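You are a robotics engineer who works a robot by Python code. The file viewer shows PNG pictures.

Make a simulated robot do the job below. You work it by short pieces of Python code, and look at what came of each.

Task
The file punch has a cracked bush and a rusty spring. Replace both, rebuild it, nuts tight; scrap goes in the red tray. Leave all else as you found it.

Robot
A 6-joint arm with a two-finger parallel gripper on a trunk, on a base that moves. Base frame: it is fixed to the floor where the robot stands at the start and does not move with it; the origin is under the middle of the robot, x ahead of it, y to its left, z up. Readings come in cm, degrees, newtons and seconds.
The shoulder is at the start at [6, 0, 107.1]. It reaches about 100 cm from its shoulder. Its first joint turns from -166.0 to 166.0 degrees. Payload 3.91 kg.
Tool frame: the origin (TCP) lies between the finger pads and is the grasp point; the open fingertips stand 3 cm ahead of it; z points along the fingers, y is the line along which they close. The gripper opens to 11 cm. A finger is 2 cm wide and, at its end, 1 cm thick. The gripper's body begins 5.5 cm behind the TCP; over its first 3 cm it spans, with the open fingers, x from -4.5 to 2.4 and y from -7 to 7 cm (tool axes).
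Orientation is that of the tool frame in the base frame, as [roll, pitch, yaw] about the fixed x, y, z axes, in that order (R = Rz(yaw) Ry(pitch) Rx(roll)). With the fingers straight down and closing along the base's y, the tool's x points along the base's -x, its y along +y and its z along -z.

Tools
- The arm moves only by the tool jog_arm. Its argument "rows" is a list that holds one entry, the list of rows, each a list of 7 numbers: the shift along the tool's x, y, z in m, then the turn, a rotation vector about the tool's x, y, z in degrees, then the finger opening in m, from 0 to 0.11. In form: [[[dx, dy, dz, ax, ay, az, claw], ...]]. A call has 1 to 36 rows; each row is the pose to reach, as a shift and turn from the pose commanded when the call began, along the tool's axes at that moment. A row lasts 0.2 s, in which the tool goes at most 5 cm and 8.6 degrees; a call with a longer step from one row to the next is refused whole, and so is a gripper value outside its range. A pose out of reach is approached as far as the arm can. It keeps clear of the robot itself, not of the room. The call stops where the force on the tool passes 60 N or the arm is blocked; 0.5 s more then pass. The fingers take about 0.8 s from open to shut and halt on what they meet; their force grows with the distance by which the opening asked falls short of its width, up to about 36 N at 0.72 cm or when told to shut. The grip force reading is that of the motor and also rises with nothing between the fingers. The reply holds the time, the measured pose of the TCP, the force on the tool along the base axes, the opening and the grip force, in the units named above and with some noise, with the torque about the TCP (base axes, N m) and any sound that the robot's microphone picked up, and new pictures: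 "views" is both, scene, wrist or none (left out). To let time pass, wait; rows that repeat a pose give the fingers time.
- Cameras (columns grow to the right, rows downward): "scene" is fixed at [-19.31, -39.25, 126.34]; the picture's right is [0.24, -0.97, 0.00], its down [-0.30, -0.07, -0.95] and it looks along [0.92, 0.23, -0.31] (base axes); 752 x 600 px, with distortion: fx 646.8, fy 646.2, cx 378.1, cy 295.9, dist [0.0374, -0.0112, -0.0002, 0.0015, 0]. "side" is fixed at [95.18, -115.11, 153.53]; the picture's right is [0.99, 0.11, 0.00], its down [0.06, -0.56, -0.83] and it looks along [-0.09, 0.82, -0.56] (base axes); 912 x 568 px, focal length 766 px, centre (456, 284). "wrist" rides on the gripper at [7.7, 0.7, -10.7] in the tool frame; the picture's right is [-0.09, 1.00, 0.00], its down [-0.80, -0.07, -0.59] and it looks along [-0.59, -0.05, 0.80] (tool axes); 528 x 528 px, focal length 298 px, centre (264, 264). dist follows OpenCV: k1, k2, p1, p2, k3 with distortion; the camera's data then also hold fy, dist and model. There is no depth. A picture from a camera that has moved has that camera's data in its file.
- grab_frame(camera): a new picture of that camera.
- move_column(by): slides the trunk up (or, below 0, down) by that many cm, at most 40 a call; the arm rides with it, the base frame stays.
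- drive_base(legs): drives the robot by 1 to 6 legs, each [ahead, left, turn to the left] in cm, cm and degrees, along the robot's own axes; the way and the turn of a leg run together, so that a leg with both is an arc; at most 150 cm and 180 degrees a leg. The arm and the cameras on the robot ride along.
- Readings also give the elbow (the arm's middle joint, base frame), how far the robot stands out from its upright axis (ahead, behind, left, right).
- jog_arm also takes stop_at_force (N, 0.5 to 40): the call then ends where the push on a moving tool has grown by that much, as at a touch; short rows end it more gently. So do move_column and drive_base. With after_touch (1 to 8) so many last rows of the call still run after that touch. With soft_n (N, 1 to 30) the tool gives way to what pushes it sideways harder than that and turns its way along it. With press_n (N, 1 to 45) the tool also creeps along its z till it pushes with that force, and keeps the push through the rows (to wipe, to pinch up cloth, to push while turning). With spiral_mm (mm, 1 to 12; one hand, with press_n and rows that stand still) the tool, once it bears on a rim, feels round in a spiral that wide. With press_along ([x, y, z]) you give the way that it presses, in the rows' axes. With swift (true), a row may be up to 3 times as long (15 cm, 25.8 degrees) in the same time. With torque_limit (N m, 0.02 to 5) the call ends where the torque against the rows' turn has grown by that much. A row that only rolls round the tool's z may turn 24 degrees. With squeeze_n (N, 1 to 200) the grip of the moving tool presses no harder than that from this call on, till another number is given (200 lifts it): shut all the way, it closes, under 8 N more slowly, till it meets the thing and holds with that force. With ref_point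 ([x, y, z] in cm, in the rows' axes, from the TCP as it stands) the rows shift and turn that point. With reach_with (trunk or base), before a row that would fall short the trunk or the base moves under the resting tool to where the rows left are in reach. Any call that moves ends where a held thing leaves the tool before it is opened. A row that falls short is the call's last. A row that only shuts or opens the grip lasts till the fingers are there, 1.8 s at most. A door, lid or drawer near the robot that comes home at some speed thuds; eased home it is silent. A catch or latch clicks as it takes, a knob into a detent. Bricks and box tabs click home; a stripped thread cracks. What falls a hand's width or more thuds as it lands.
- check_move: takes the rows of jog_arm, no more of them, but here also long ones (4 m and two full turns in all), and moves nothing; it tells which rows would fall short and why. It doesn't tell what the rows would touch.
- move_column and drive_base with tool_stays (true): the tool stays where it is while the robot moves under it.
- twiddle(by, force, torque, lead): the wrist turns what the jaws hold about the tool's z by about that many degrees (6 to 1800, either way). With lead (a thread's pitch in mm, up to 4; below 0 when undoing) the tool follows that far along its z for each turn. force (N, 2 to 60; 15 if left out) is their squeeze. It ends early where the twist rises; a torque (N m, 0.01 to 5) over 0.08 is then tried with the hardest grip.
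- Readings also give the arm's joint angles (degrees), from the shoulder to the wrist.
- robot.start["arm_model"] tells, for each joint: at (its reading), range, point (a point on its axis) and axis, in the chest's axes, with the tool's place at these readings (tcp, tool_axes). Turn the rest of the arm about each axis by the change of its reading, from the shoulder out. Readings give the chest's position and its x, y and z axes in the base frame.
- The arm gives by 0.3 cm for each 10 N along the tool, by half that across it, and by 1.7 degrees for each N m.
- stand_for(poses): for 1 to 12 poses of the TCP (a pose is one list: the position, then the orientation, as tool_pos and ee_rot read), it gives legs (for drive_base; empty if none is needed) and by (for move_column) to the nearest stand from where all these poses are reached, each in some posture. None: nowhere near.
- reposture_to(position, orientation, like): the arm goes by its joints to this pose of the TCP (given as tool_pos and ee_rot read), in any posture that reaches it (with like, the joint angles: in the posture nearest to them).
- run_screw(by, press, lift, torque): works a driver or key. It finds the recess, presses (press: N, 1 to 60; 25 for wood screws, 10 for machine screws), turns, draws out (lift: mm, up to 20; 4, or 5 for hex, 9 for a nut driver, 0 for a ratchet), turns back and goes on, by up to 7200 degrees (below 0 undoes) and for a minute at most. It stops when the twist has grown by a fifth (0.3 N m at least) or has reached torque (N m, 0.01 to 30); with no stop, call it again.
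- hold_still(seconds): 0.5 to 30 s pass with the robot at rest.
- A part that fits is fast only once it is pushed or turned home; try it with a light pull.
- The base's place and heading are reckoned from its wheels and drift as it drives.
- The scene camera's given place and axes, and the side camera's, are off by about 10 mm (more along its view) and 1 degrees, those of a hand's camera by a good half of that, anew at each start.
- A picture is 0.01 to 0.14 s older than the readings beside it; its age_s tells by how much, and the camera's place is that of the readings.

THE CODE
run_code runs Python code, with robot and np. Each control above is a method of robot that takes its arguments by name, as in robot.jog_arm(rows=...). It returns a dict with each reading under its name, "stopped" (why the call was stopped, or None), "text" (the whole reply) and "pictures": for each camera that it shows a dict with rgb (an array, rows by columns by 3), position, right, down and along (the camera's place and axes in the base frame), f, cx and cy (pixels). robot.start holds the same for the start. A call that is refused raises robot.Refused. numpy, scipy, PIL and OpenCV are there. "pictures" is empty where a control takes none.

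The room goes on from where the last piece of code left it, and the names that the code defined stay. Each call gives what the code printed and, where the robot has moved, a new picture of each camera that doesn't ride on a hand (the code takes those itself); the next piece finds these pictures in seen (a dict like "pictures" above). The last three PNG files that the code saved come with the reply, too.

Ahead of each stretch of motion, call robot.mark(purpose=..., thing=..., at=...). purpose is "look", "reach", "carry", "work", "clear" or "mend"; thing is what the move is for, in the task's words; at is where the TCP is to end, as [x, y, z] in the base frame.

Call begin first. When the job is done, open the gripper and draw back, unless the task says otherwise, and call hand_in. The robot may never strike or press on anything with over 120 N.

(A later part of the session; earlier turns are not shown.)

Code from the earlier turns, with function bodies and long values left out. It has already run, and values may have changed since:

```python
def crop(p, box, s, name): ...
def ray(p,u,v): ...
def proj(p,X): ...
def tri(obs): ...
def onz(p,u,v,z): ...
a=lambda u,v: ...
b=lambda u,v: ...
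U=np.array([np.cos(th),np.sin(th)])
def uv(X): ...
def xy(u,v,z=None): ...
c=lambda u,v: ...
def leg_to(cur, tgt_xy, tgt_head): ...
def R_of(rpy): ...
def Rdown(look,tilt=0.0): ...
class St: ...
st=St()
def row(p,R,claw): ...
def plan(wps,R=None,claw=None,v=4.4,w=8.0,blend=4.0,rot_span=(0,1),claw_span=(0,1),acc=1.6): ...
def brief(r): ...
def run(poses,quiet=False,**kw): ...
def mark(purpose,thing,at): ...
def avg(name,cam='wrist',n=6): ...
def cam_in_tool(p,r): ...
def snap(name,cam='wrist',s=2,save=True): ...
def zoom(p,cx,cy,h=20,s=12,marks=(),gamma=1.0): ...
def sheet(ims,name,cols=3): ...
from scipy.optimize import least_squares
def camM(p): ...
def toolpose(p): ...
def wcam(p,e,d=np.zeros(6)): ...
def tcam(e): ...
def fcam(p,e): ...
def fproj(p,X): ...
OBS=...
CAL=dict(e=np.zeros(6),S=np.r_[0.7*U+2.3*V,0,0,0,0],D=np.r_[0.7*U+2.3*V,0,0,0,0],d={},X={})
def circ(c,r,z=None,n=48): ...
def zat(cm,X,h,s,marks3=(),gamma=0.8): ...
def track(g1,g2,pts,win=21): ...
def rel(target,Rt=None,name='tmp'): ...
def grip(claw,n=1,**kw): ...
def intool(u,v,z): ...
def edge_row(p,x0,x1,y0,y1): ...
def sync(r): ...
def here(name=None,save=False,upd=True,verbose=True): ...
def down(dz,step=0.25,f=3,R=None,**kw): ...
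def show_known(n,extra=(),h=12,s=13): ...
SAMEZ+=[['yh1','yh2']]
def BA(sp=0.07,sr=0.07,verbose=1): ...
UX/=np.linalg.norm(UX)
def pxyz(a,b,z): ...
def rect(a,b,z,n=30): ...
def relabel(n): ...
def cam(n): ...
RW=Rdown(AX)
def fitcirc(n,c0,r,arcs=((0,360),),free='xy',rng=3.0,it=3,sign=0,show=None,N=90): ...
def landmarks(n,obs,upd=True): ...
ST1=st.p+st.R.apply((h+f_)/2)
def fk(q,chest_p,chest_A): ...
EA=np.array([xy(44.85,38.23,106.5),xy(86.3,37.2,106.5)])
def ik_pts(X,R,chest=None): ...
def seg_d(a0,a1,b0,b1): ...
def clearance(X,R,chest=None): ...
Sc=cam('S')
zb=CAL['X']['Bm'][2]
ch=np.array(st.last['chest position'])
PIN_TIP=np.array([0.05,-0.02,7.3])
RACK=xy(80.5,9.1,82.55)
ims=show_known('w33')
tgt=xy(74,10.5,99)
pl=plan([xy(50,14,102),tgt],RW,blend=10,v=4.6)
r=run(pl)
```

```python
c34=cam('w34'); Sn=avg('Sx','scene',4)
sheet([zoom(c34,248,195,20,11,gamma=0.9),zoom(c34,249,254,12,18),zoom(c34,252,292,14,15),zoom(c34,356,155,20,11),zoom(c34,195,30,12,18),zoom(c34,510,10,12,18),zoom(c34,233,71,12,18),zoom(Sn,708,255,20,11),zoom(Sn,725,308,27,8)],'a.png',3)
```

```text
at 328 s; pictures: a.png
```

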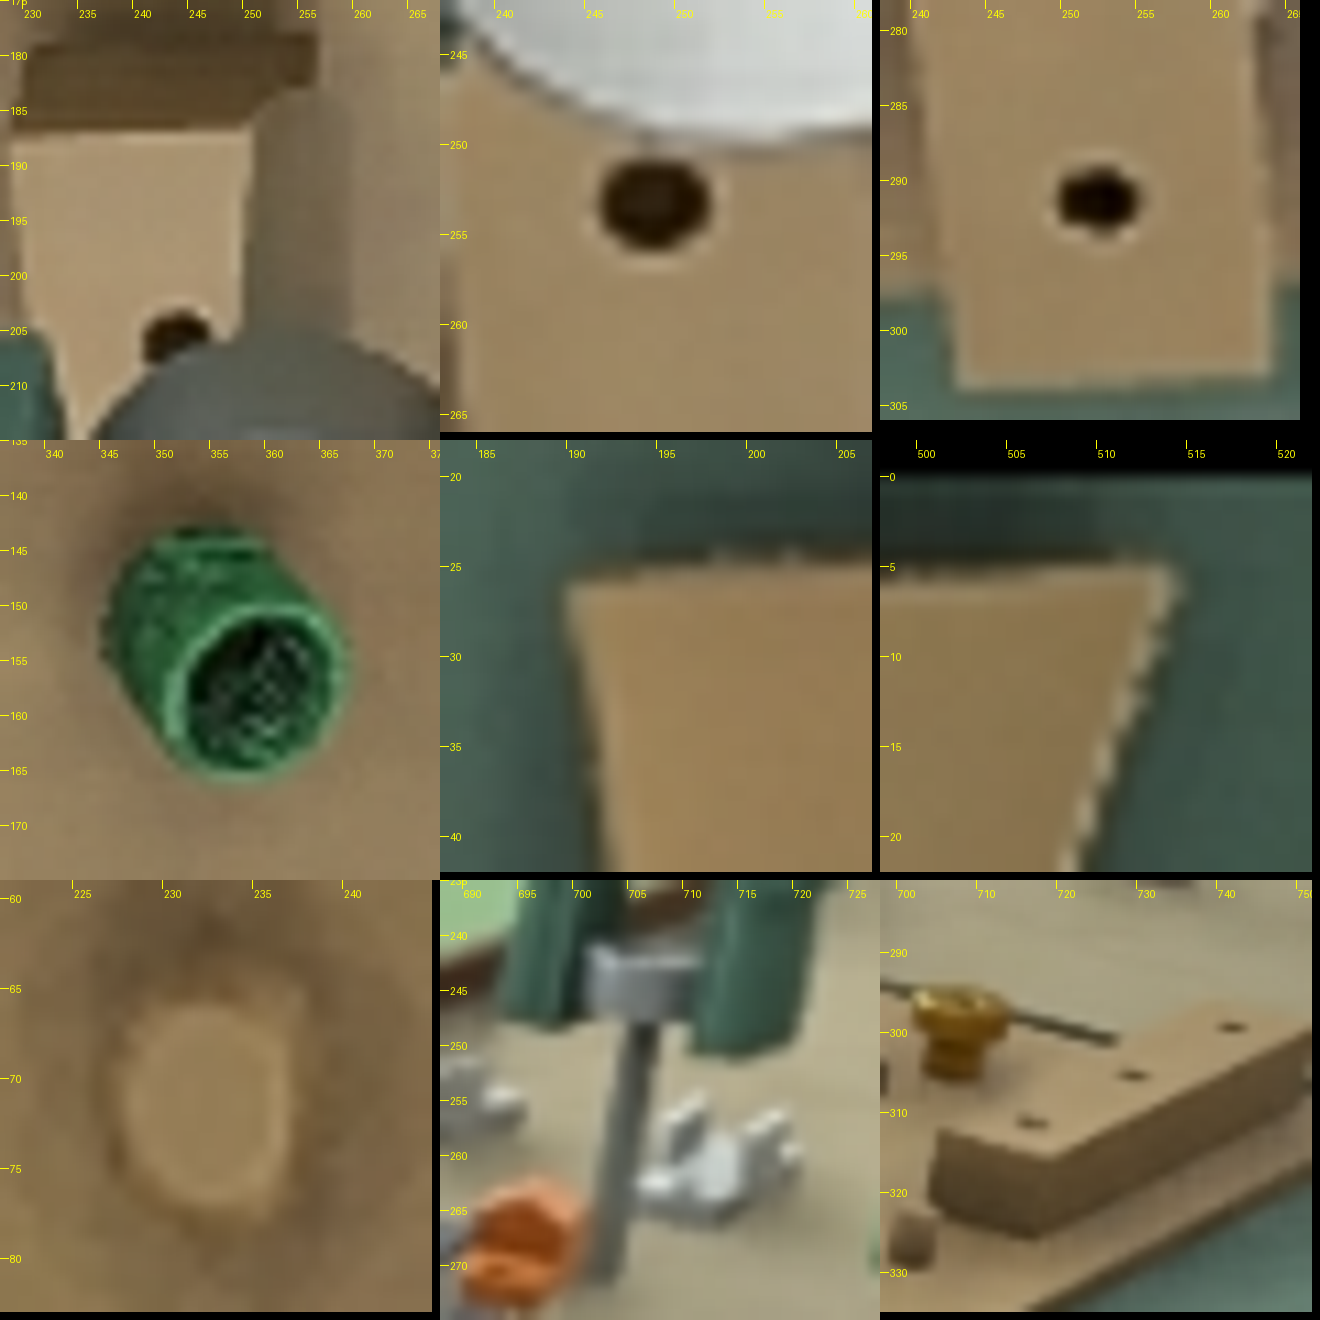

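```python
OBS['w33']={'H1am':(452.3,124.5),'H1ap':(464.6,123.6),'H1bm':(409.8,276.8),'H1bp':(418.7,276.1),'H2bm':(493.6,272.1),'H2bp':(502.6,271.6),'bBm':(233.0,295.1),'yh1':(206.6,29.8)}
OBS['w34']={'Bm':(189.8,25.7),'Bp':(514.6,4.8),'peg1':(232.5,71.8),'h1':(244.1,206.0),'h2':(248.9,253.3),'h3':(252.4,291.3),'rk':(228.8,187.9),'spr':(359.0,157.8)}
OBS['S'].update(h1=(717.0,311.2),h2=(729.6,305.3),h3=(742.0,299.3),rk=(719.3,315.6),spr=(653.0,302.2))
SAMEZ+=[['h1','h2','h3','rk']]
BA(verbose=0)
for k in ('h1','h2','h3','rk','spr','Bm','peg1'): print(k,uv(CAL['X'][k]))
print(CAL['d']['w33'],CAL['d']['w34'])
relabel('w34'); H1=CAL['X']['h1'].copy()
tgt=H1+[0,0,1.6]-RW.apply(PIN_TIP)
print(uv(tgt),clearance(tgt-[0,0,3.5],RW))
r=run(plan([tgt+[0,0,2.5],tgt],RW,blend=2,v=3.5)); here('w35')
Sn=avg('Sx','scene',4)
sheet([zoom(cam('w35'),255,185,25,14,[fproj(cam('w35'),H1),fproj(tcam(CAL['e']),circ(PIN_TIP,0.28,None,16))]),zoom(Sn,718,300,25,14)],'a.png',2)
```

```text
cost 39.99920282368427 191
e [-0.435  0.34   0.13  -0.024 -0.099 -0.396] sd [0.036 0.021 0.045 0.056 0.071 0.058] finger [0.963 0.058]
h1 [79.141  8.65  82.974]
h2 [84.695  8.611 82.971]
h3 [90.183  8.519 82.972]
rk [77.221  7.409 82.97 ]
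spr [75.193 19.2   82.916]
Bm [65.187  5.826 80.706]
peg1 [68.231  8.778 81.912]
[-0.049 -0.021 -0.008 -0.007  0.01  -0.034] [-0.019  0.007 -0.012 -0.002  0.002  0.003]
[79.19   8.671 91.874] (np.float64(6.2), np.float64(0.0), np.float64(25.5))
t 329.2 uvz [79.108  8.712 91.74 ] rot [-179.9, 0.0, 146.5] F [0.3, -0.2, -0.4] M [0.0, -0.01, 0.0] open 1.84 grip 17.8 stop: None {"joints allow a turn about the tool's z of": [240.0, -100.0], 'stops so far': 1}
pic [79.124  8.633 91.916] read [79.108  8.712 91.74 ] cmd [79.19   8.671 91.874] rot err [0.011 0.031 0.111]
at 329 s; pictures: scene, side, a.png
```

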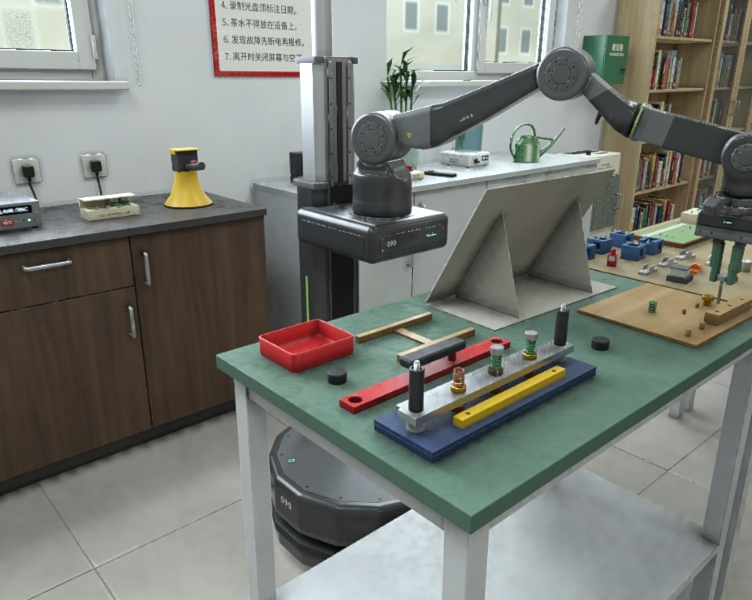

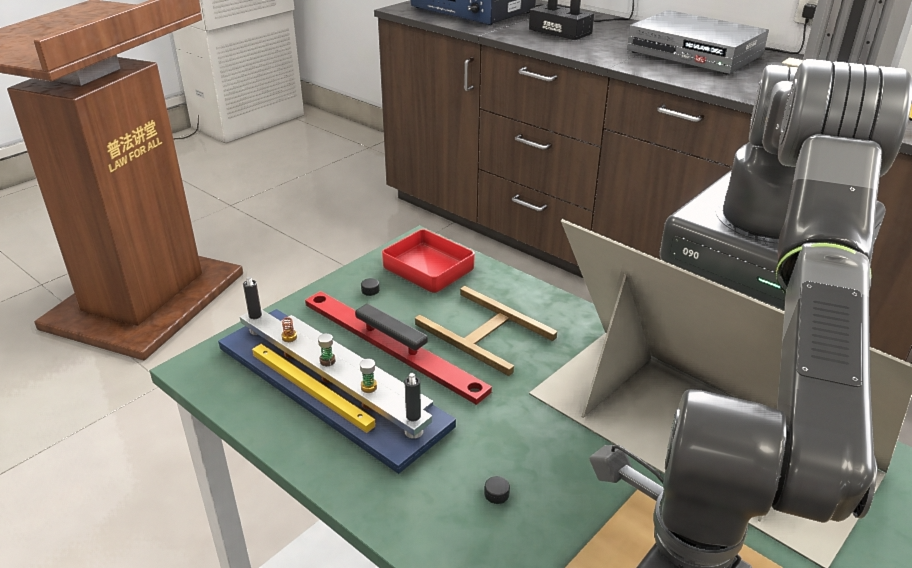

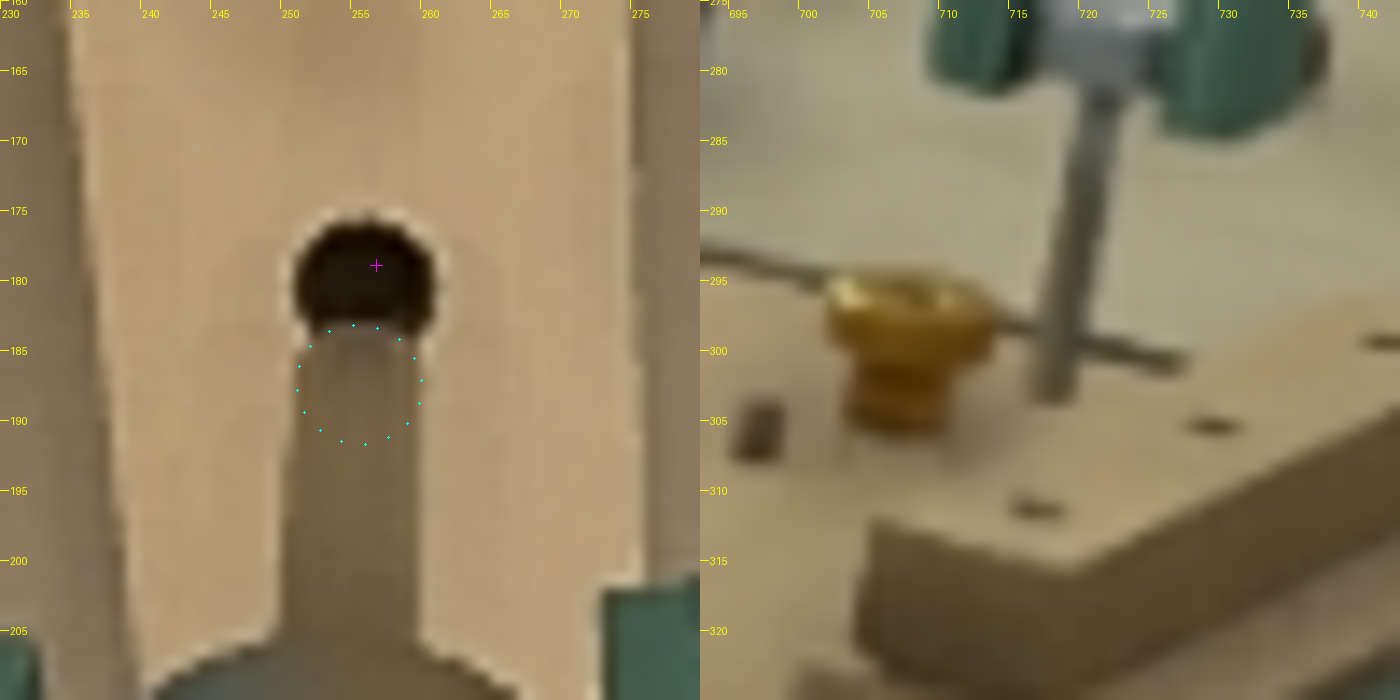

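```python
sh=[]; hz=st.p[2]-H1[2]
hc,hr,_=fitcirc('w35',intool(256,180.4,hz),0.34,arcs=((-110,110),),free='xyr',rng=1.5,sign=1,show=sh); print(hz,hc,hr)
d=st.R.apply([hc[0]-PIN_TIP[0],hc[1]-PIN_TIP[1],0]); print(uv(st.p+d)-uv(st.p))
mark('carry','pin with the rusty spring',st.p+d-[0,0,3.6])
p0=st.p+d
zs=[0.5,1.0,1.35,1.6,1.85,2.1,2.45,2.8,3.1,3.35,3.6,3.8,4.0,4.2]
r=run([(p0-[0,0,z],RW,0.0) for z in zs],stop_at_force=2.5); here('w36')
Sn=avg('Sx','scene',4)
sheet([zoom(cam('w36'),255,205,35,10),zoom(Sn,718,300,25,14)],'a.png',2)
```

```text
8.890712162883446 [-0.115 -0.045  8.891] 0.33948732353401717
[ 0.166 -0.022 -0.   ]
t 332.4 uvz [79.284  8.615 88.06 ] rot [-180.0, 0.0, 146.5] F [0.3, 0.4, 0.1] M [0.06, 0.01, -0.01] open 1.84 grip 17.4 stop: stopped in row 14: the force on the tool changed by as much as was asked; the commanded pose now lies on the row's line, as far along as the tool got {"joints allow a turn about the tool's z of": [240.0, -100.0], 'stops so far': 1, 'stopped in row 14': "the force on the tool changed by as much as was asked; the commanded pose now lies on the row's line, as far along as the tool got"}
pic [79.496  8.62  88.131] read [79.284  8.615 88.06 ] cmd [79.284  8.615 88.06 ] rot err [0.187 0.225 0.028]
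at 332 s; pictures: scene, side, a.png
```

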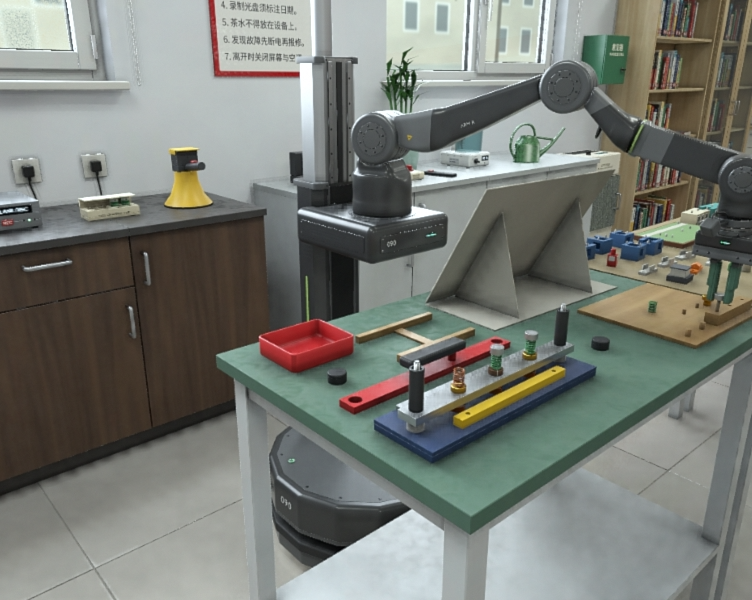

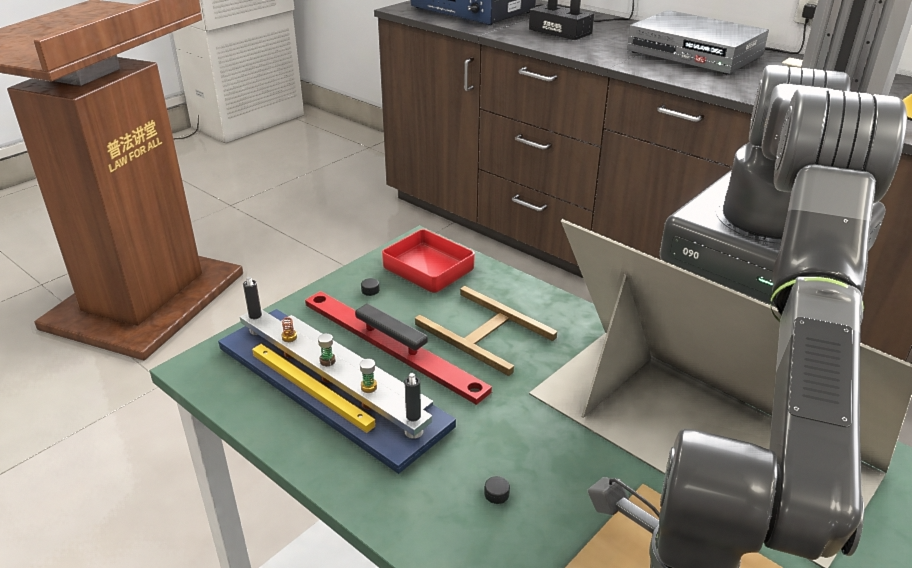

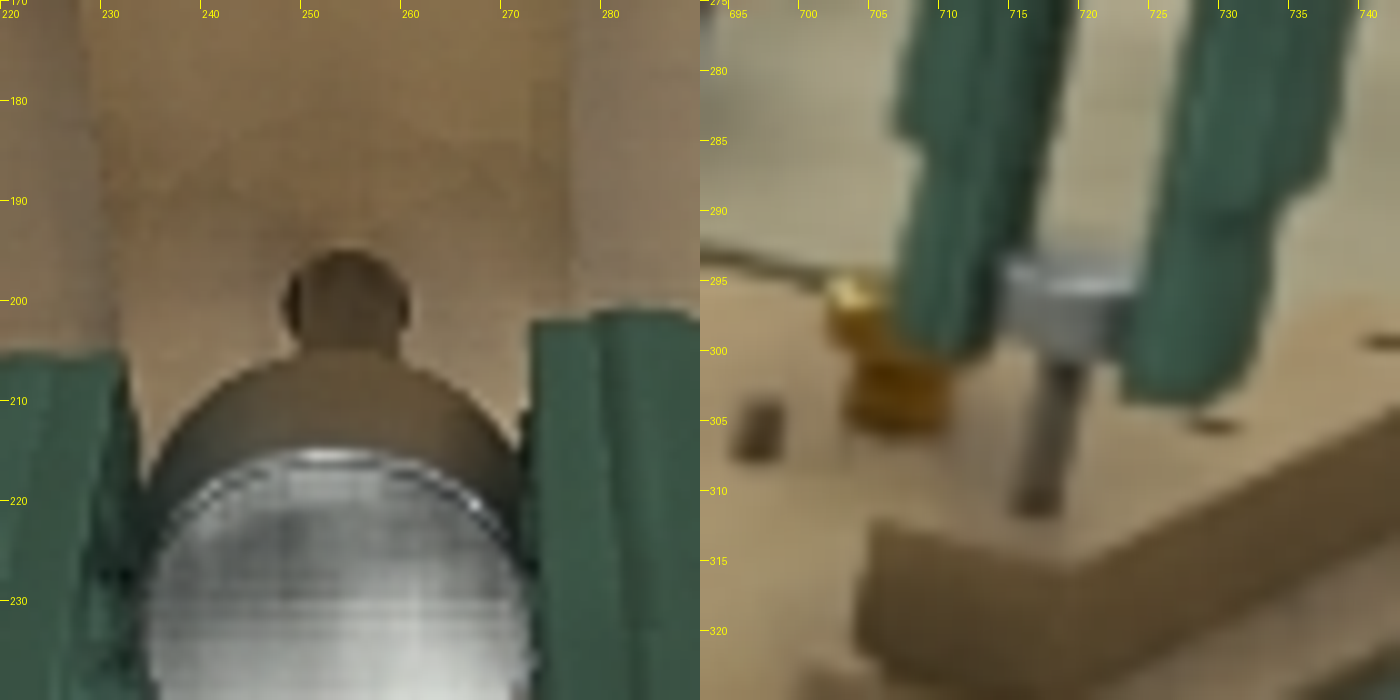

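```python
RACK_CMD=st.p.copy()
mark('clear','pin with the rusty spring',st.p+[0,0,4])
r=grip(3.2); here('w37')
mark('reach','rusty spring',ST1+[0,0,89.0])
tgt=ST1+[0,0,93.0]
pl=plan([st.p+[0,0,5.5],xy(48,15,98),xy(30,16,97.5),tgt+[0,0,2.5]+2*UX,tgt],RW,blend=[3.5,10,6,2],v=4.6)
print(len(pl),robot.check_move(rows=[[row(*q) for q in pl]])['text']); print(np.array([uv(q[0]) for q in pl]).round(1).tolist())
r=run(pl); here('w38')
sheet([zoom(cam('w37'),255,220,35,10),zoom(cam('w38'),255,195,35,10)],'a.png',2)
```

```text
t 333.2 uvz [79.161  8.724 87.99 ] rot [-180.0, -0.1, 146.5] F [-0.1, 0.3, -0.7] M [0.01, 0.0, -0.02] open 3.16 grip 0.1 stop: None {'mean force': [-0.08, -0.17, 0.44], "joints allow a turn about the tool's z of": [240.0, -100.0], 'stops so far': 1}
pic [79.438  8.648 88.112] read [79.161  8.724 87.99 ] cmd [79.337  8.616 88.078] rot err [0.18  0.125 0.011]
19 every row is in reach
[[79.3, 8.6, 88.9], [79.2, 8.7, 91.2], [76.8, 9.1, 93.8], [72.6, 10.0, 94.5], [68.3, 10.9, 95.1], [64.0, 11.8, 95.7], [59.7, 12.6, 96.3], [55.4, 13.5, 96.9], [51.1, 14.2, 97.4], [46.7, 14.8, 97.7], [42.3, 15.3, 97.8], [37.9, 15.6, 97.7], [33.5, 15.8, 97.6], [29.1, 15.9, 97.2], [24.7, 16.0, 96.7], [20.3, 16.0, 96.1], [16.7, 16.0, 95.2], [15.0, 16.0, 93.7], [14.4, 16.0, 93.0]]
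t 338.3 uvz [14.513 16.124 92.87 ] rot [-180.0, 0.0, 146.5] F [0.0, -0.1, 0.3] M [0.01, 0.01, 0.03] open 3.16 grip 0.1 stop: None {"joints allow a turn about the tool's z of": [290.0, -50.0], 'stops so far': 1}
pic [14.538 16.123 93.037] read [14.513 16.124 92.87 ] cmd [14.449 16.006 93.   ] rot err [0.106 0.13  0.116]
at 338 s; pictures: scene, side, a.png
```

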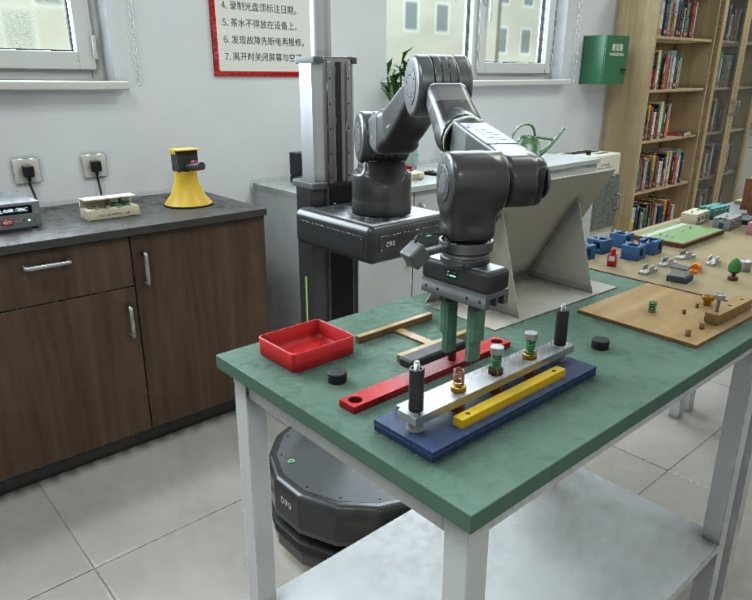

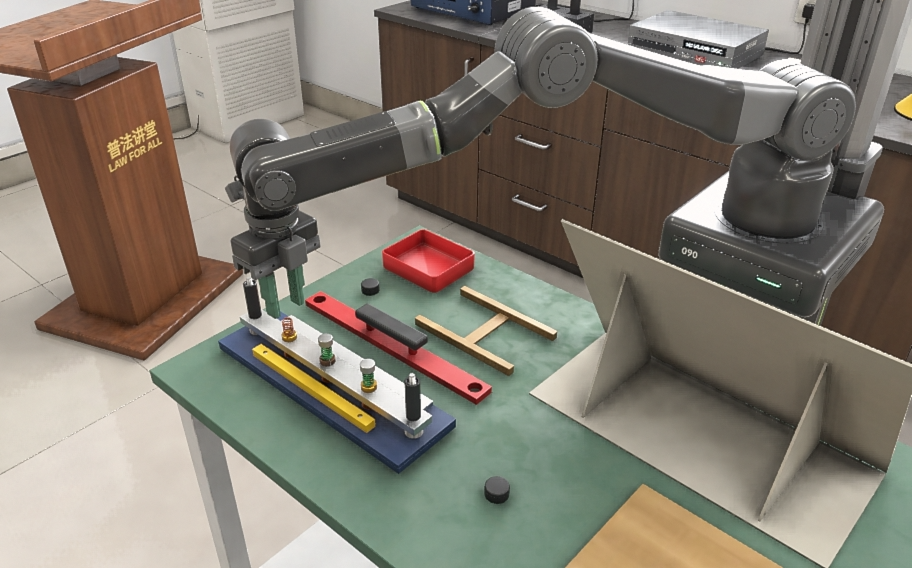

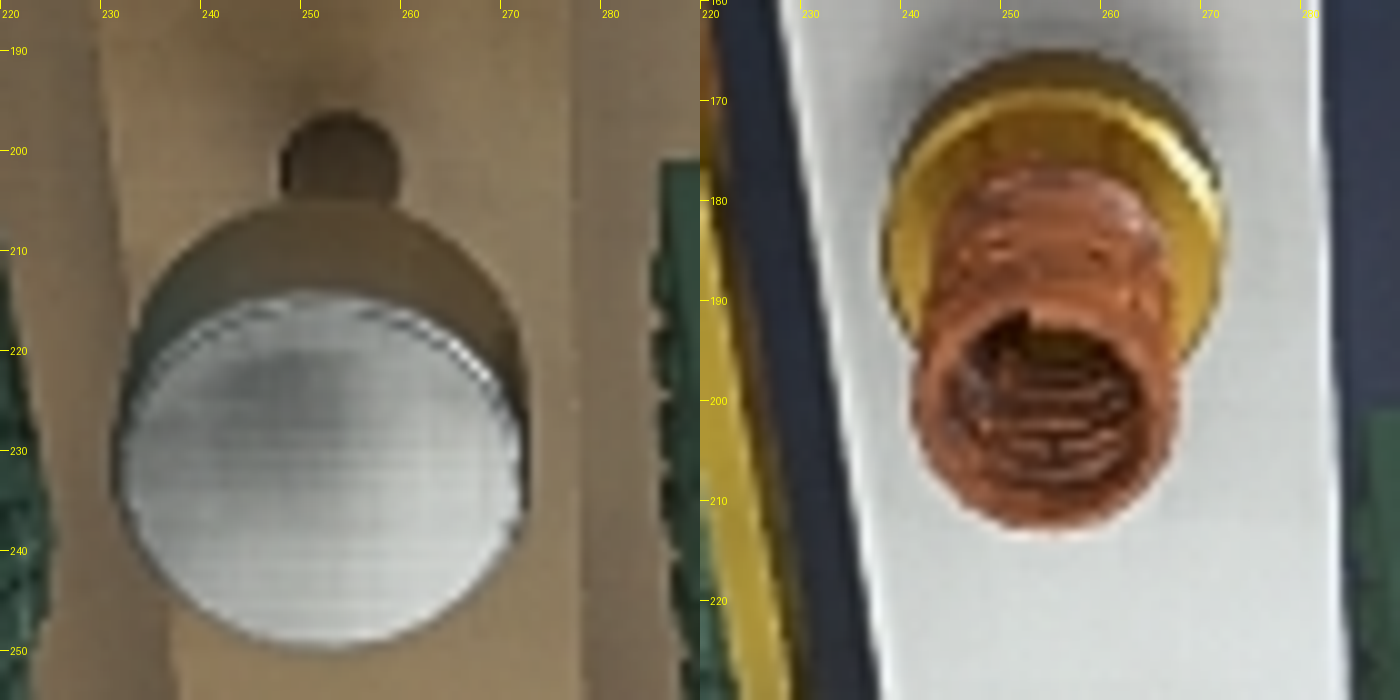

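```python
print(intool(254.7,200.7,st.p[2]-87.7), fitcirc('w38',intool(255.3,182.3,st.p[2]-84.55),1.06,arcs=((-80,80),),free='xy',rng=1.5,sign=1))
o=intool(254.7,200.7,st.p[2]-87.7); X=st.p+st.R.apply(o); print(uv(X))
r=run(plan([np.r_[X[:2],89.0]],RW,v=1.8)); here('w39')
r=grip(0.0,squeeze_n=8); here('w40')
Sn=avg('Sx','scene',3); Dn=avg('Dx','side',3)
sheet([zoom(cam('w39'),255,215,35,10),zoom(cam('w40'),255,215,35,10),zoom(Sn,459,375,25,14),zoom(Dn,288,325,25,14)],'a.png',2)
# tray
for n,(s,d) in {'tray_n':((296,357),(383,251)),'tray_e':((353,336),(435,276)),'tray_f':((317,319),(474,253)),'tray_w':((260,337),(422,229))}.items(): X_,e=tri([(cam('S'),s),(cam('D'),d)]);print(n,uv(X_),e)
```

```text
[ 0.081 -0.029  5.288] (array([ 0.043, -0.059,  8.438]), 1.06, 0.15561535778285576)
[14.384 16.005 87.7  ]
t 339.4 uvz [14.396 15.958 88.93 ] rot [-180.0, 0.3, 146.6] F [0.2, -1.2, -0.5] M [0.03, -0.01, 0.0] open 3.16 grip 0.0 stop: None {"joints allow a turn about the tool's z of": [290.0, -50.0], 'stops so far': 1}
pic [14.522 16.091 89.058] read [14.396 15.958 88.93 ] cmd [14.384 16.005 89.   ] rot err [-0.321 -0.385  0.139]
t 341.2 uvz [14.43  15.945 88.93 ] rot [-179.9, 0.3, 146.6] F [0.4, -1.1, 1.6] M [-0.03, 0.05, 0.02] open 1.54 grip 7.3 stop: None {'mean force': [0.14, -0.21, 0.48], "joints allow a turn about the tool's z of": [290.0, -50.0], 'stops so far': 1}
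pic [14.567 16.083 89.065] read [14.43  15.945 88.93 ] cmd [14.399 16.009 88.999] rot err [-0.318 -0.323  0.111]
tray_n [ 5.65  43.123 83.216] [0.25, 0.25]
tray_e [17.79  43.488 83.367] [0.1, 0.1]
tray_f [17.643 53.701 83.383] [0.12, 0.12]
tray_w [ 5.311 53.391 83.369] [0.05, 0.05]
at 341 s; pictures: scene, side, a.png
```

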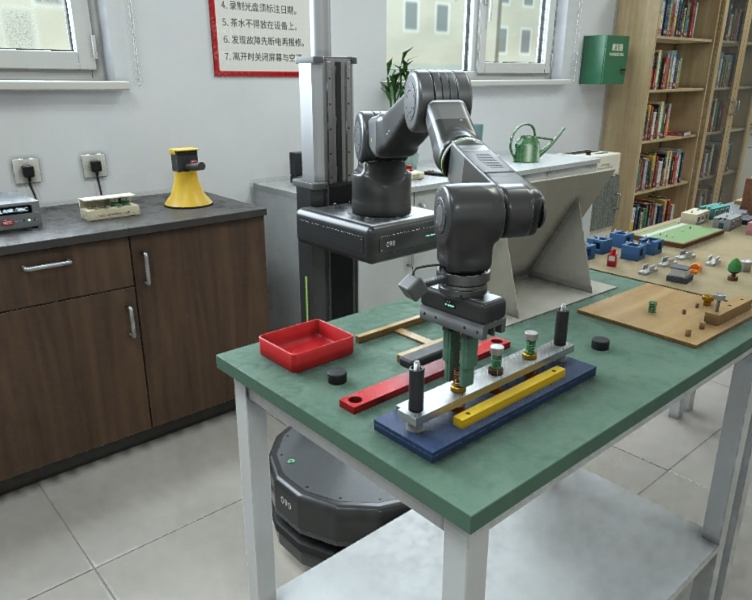

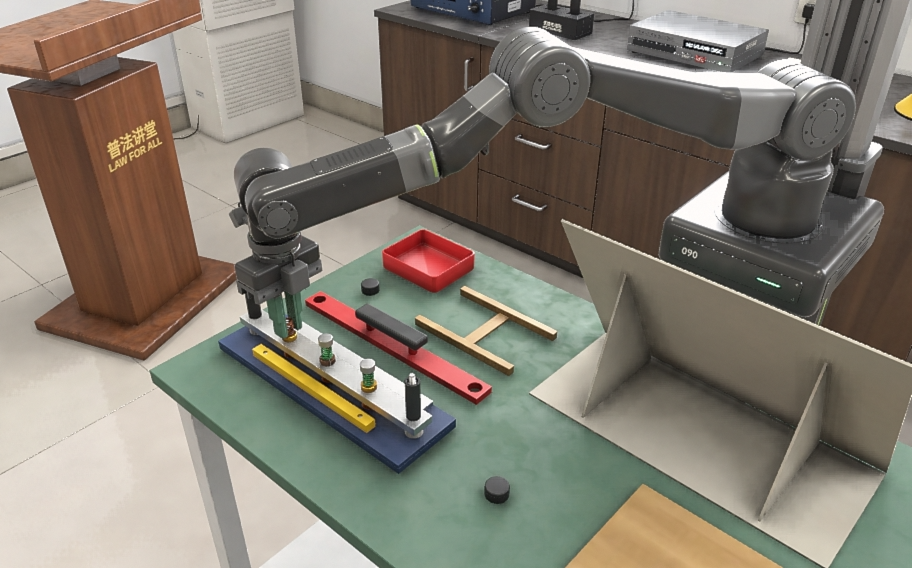

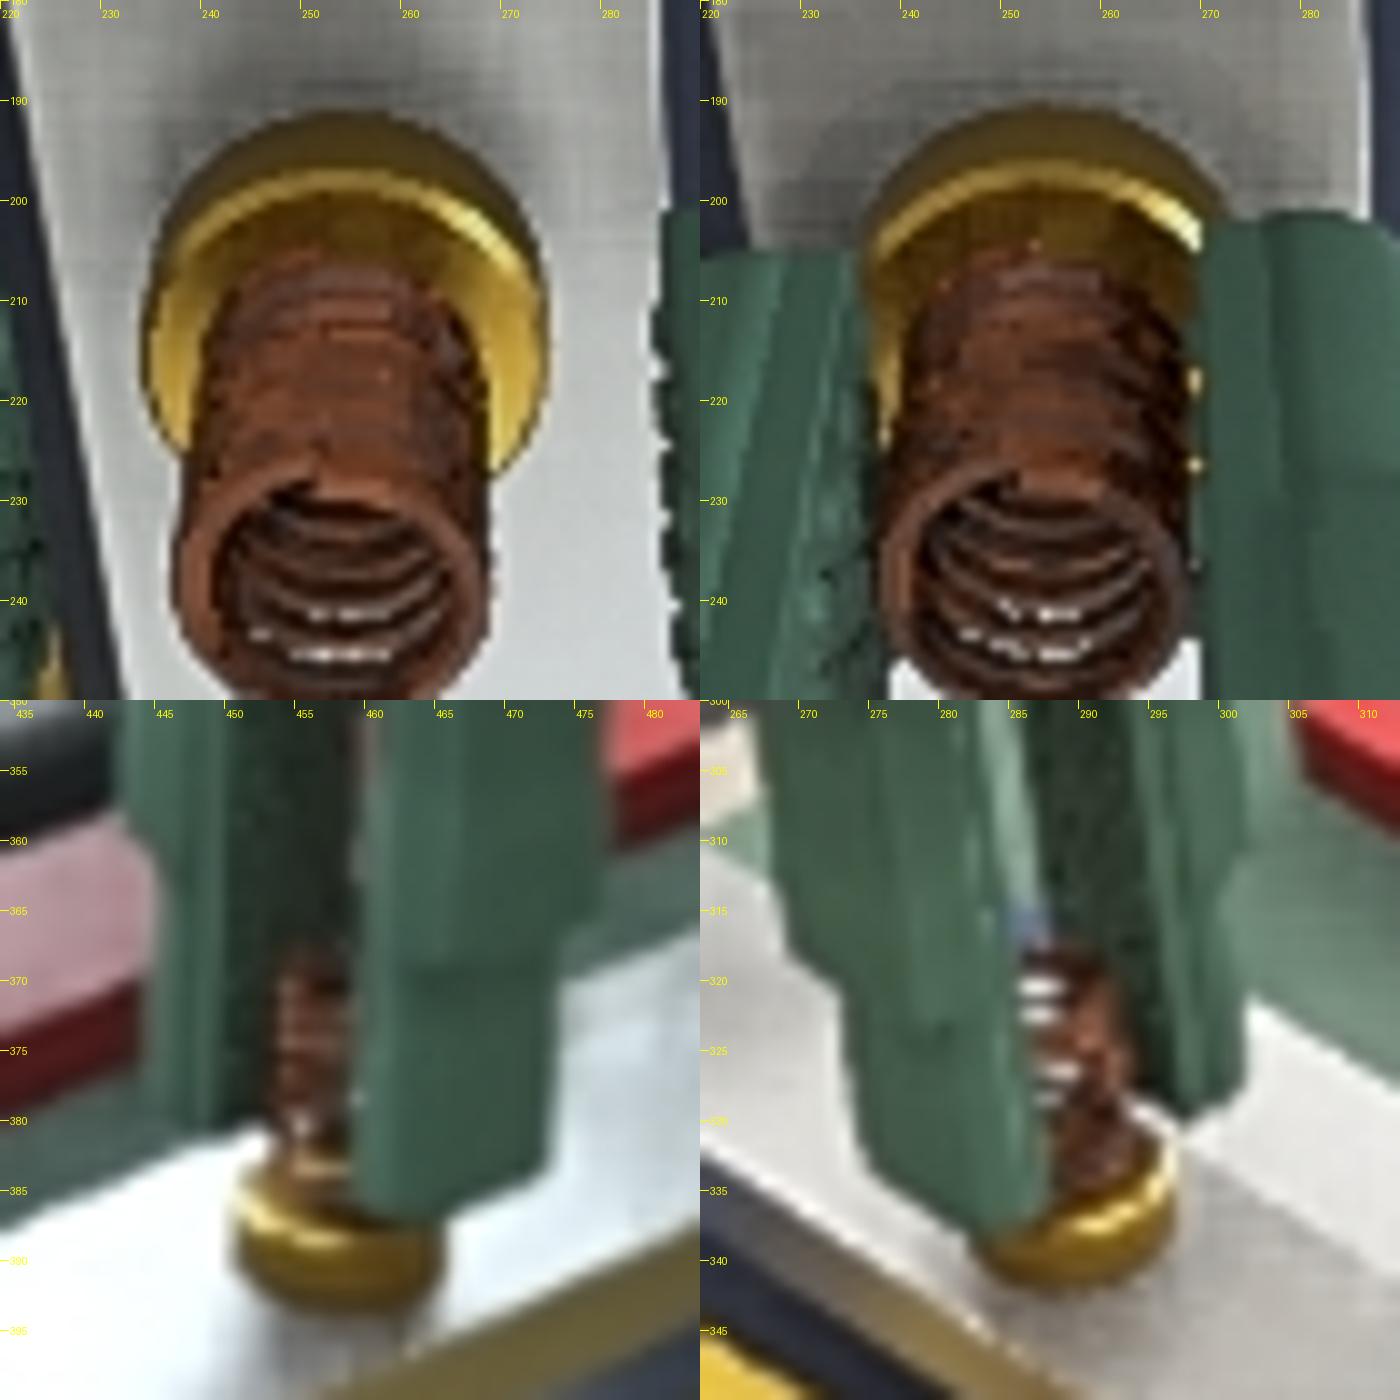

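```python
SPR1_CMD=st.p.copy()
TR1=xy(9.5,48.4,84.0)
mark('carry','rusty spring',TR1)
r=run(plan([st.p+[0,0,3.6]],RW,v=1.8)); here('w41')
sheet([zoom(cam('w41'),255,205,50,10,gamma=0.85)],'a.png',1)
pl=plan([xy(11,40,93.2),TR1+[0,0,6],TR1+[0,0,0.9]],RW,blend=[6,3],v=4.4)
r=run(pl); here('w42',True)
r=down(1.4,step=0.2,f=2.0); here('w43')
```

```text
t 342.5 uvz [14.409 16.064 92.33 ] rot [179.6, 0.1, 146.1] F [-0.1, 0.0, -0.1] M [0.03, -0.02, 0.0] open 1.54 grip 6.7 stop: None {"joints allow a turn about the tool's z of": [290.0, -50.0], 'stops so far': 1}
pic [14.555 16.071 92.504] read [14.409 16.064 92.33 ] cmd [14.419 16.01  92.599] rot err [ 0.189 -0.284 -0.621]
t 345.3 uvz [ 9.513 48.542 84.77 ] rot [179.9, 0.2, 146.6] F [0.2, 0.0, 0.3] M [0.0, -0.01, -0.04] open 1.54 grip 7.7 stop: None {"joints allow a turn about the tool's z of": [310.0, -30.0], 'stops so far': 1}
pic [ 9.646 48.468 84.838] read [ 9.513 48.542 84.77 ] cmd [ 9.5 48.4 84.9] rot err [ 0.044 -0.108  0.025]
t 347.0 uvz [ 9.388 48.529 83.83 ] rot [179.9, 0.2, 146.6] F [0.0, 0.1, -0.1] M [0.03, 0.0, 0.06] open 1.54 grip 6.9 stop: stopped in row 6: the force on the tool changed by as much as was asked; the commanded pose now lies on the row's line, as far along as the tool got {"joints allow a turn about the tool's z of": [310.0, -30.0], 'stops so far': 1, 'stopped in row 6': "the force on the tool changed by as much as was asked; the commanded pose now lies on the row's line, as far along as the tool got"}
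pic [ 9.568 48.559 83.984] read [ 9.388 48.529 83.83 ] cmd [ 9.388 48.529 83.83 ] rot err [ 0.033 -0.009 -0.049]
at 347 s; pictures: scene, side, a.png, w42.png
```

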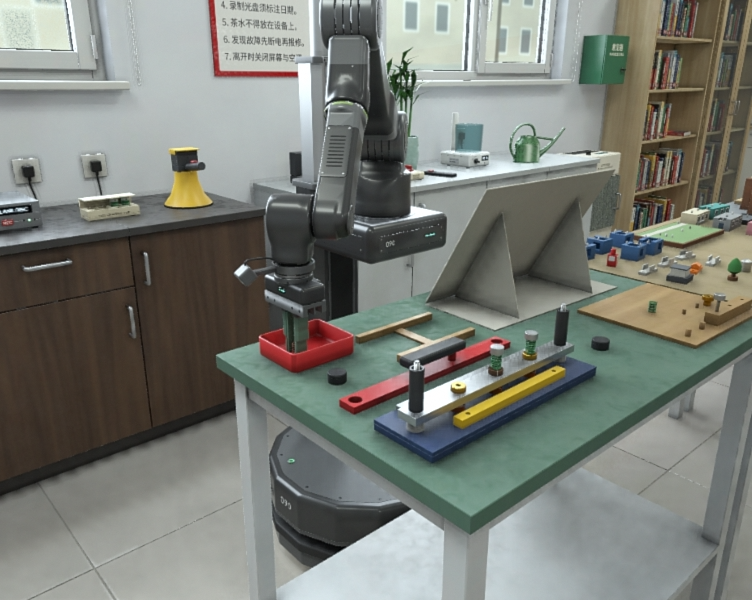

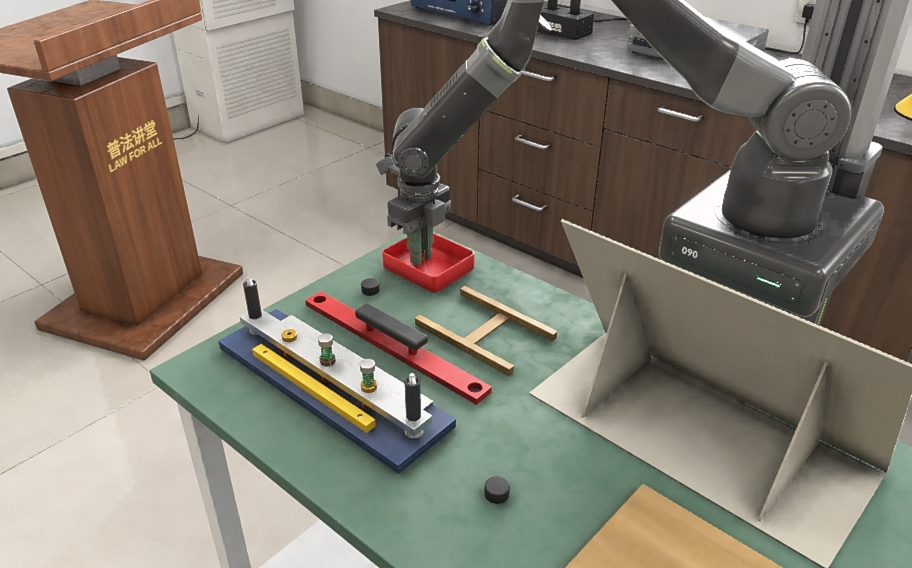

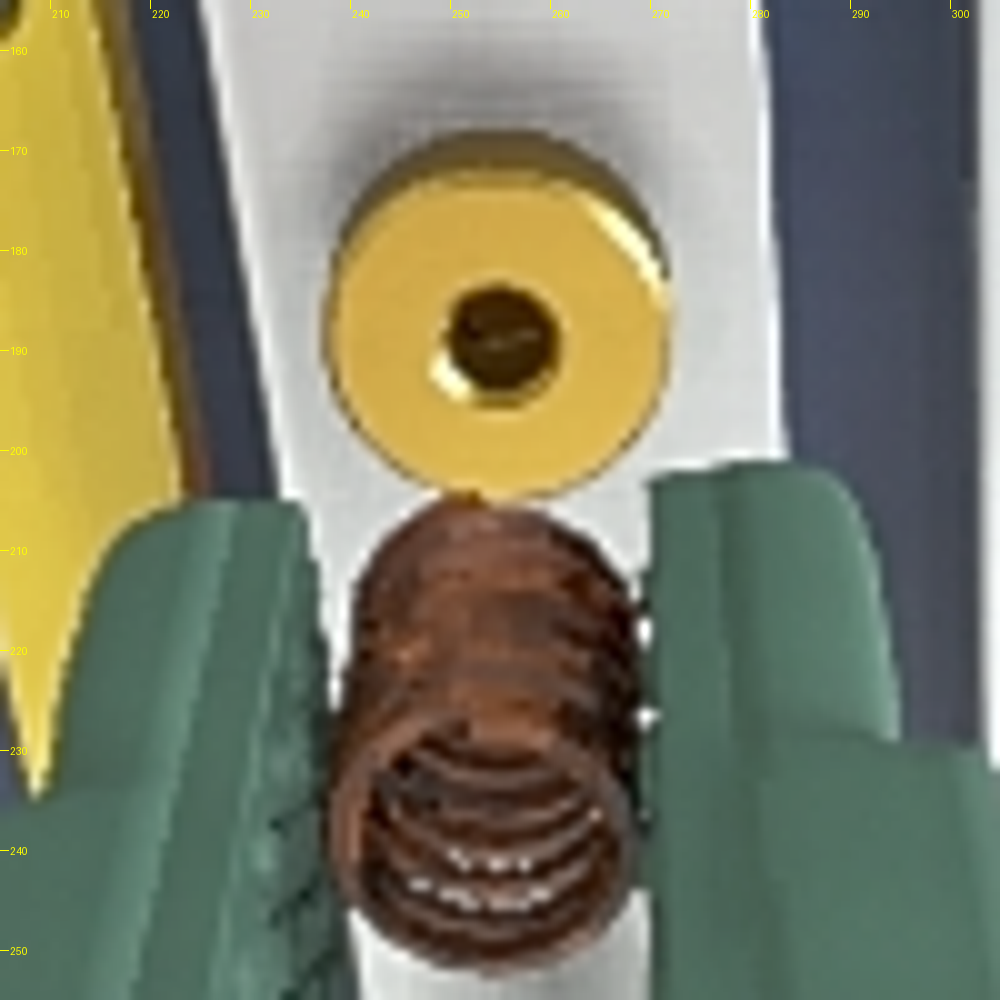

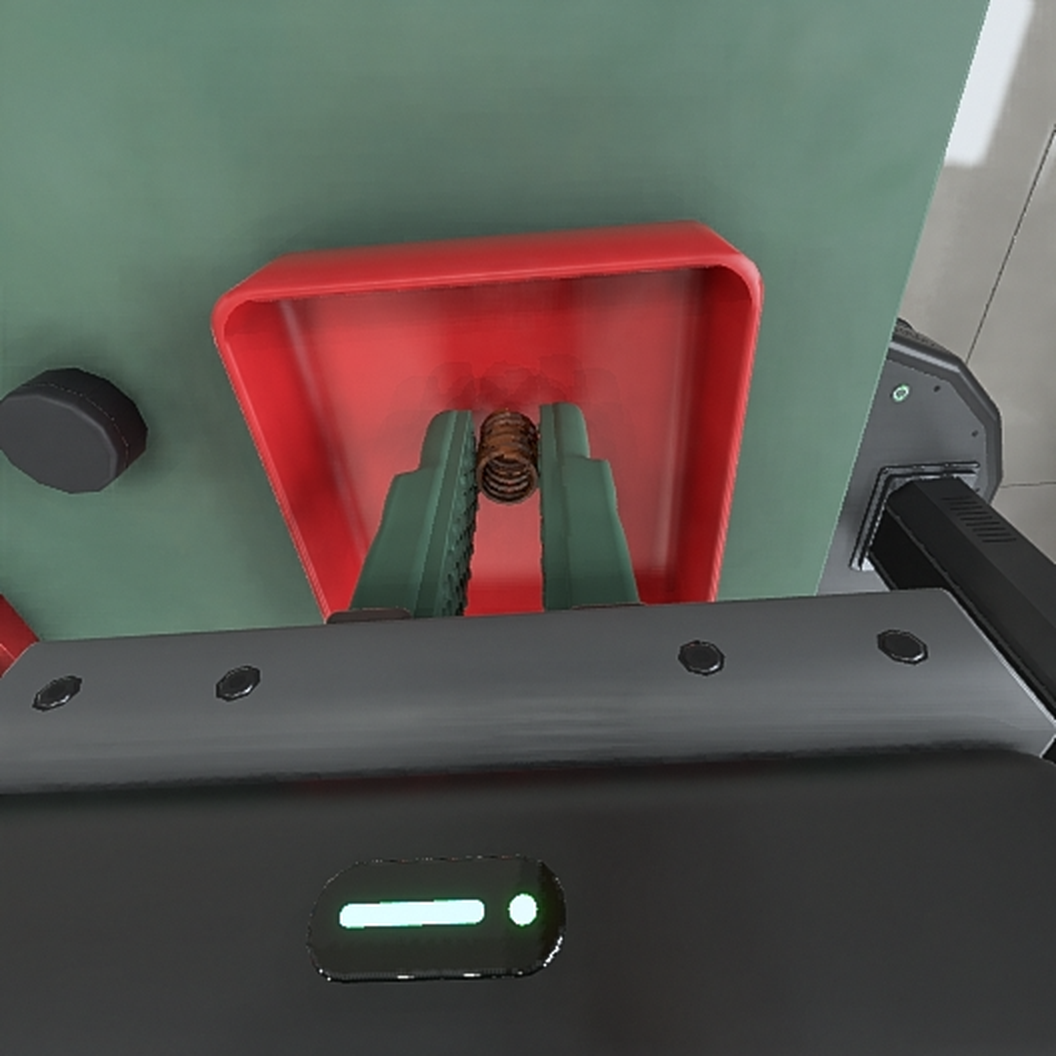

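```python
mark('clear','rusty spring',st.p+[0,0,6])
r=grip(3.2); here('w44')
SP=CAL['X']['spr'].copy(); tgt=np.r_[SP[:2],88.2]
mark('reach','new spring',np.r_[SP[:2],84.3])
pl=plan([st.p+[0,0,7.5],xy(27,23,97.5),xy(46,19.5,97.5),tgt+[0,0,4.0]-3*UX,tgt],RW,blend=[3.5,9,8,3.5],v=4.6)
print(len(pl),robot.check_move(rows=[[row(*q) for q in pl]])['text'],[clearance(q[0],q[1])[0] for q in pl[::2]]); print(np.array([uv(q[0]) for q in pl]).round(1).tolist())
r=run(pl); here('w45',True)
sheet([zoom(cam('w44'),255,220,35,10),zoom(cam('w45'),255,195,35,10)],'a.png',2)
```

```text
t 347.8 uvz [ 9.411 48.496 83.83 ] rot [179.8, 0.3, 146.6] F [-0.8, 1.1, -0.3] M [0.01, 0.01, -0.02] open 3.23 grip 0.0 stop: None {'mean force': [-0.07, 0.14, 0.0], "joints allow a turn about the tool's z of": [310.0, -30.0], 'stops so far': 1}
pic [ 9.59  48.517 83.991] read [ 9.411 48.496 83.83 ] cmd [ 9.433 48.537 83.868] rot err [ 0.032 -0.081 -0.025]
22 every row is in reach [np.float64(24.1), np.float64(25.0), np.float64(20.3), np.float64(17.0), np.float64(15.5), np.float64(14.9), np.float64(15.1), np.float64(14.3), np.float64(12.6), np.float64(10.7), np.float64(7.7)]
[[9.5, 48.5, 84.8], [9.5, 48.5, 87.3], [10.1, 47.6, 91.0], [12.5, 44.1, 92.4], [15.0, 40.4, 93.3], [17.6, 36.7, 94.2], [20.1, 33.0, 95.1], [22.7, 29.4, 96.0], [25.7, 26.1, 96.7], [29.5, 23.5, 97.2], [33.7, 21.9, 97.5], [38.2, 20.9, 97.5], [42.7, 20.2, 97.4], [47.2, 19.7, 97.0], [51.7, 19.5, 96.3], [56.1, 19.4, 95.4], [60.6, 19.3, 94.5], [65.1, 19.2, 93.6], [69.5, 19.2, 92.7], [73.0, 19.2, 90.8], [74.7, 19.2, 88.9], [75.2, 19.2, 88.2]]
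t 352.7 uvz [75.19  19.067 88.07 ] rot [-179.8, -0.3, 146.4] F [0.6, 0.4, -0.9] M [-0.02, 0.01, 0.0] open 3.23 grip 0.1 stop: None {"joints allow a turn about the tool's z of": [240.0, -100.0], 'stops so far': 1}
pic [75.495 19.076 88.072] read [75.19  19.067 88.07 ] cmd [75.193 19.2   88.2  ] rot err [-0.082  0.238 -0.036]
at 353 s; pictures: scene, side, w45.png, a.png
```

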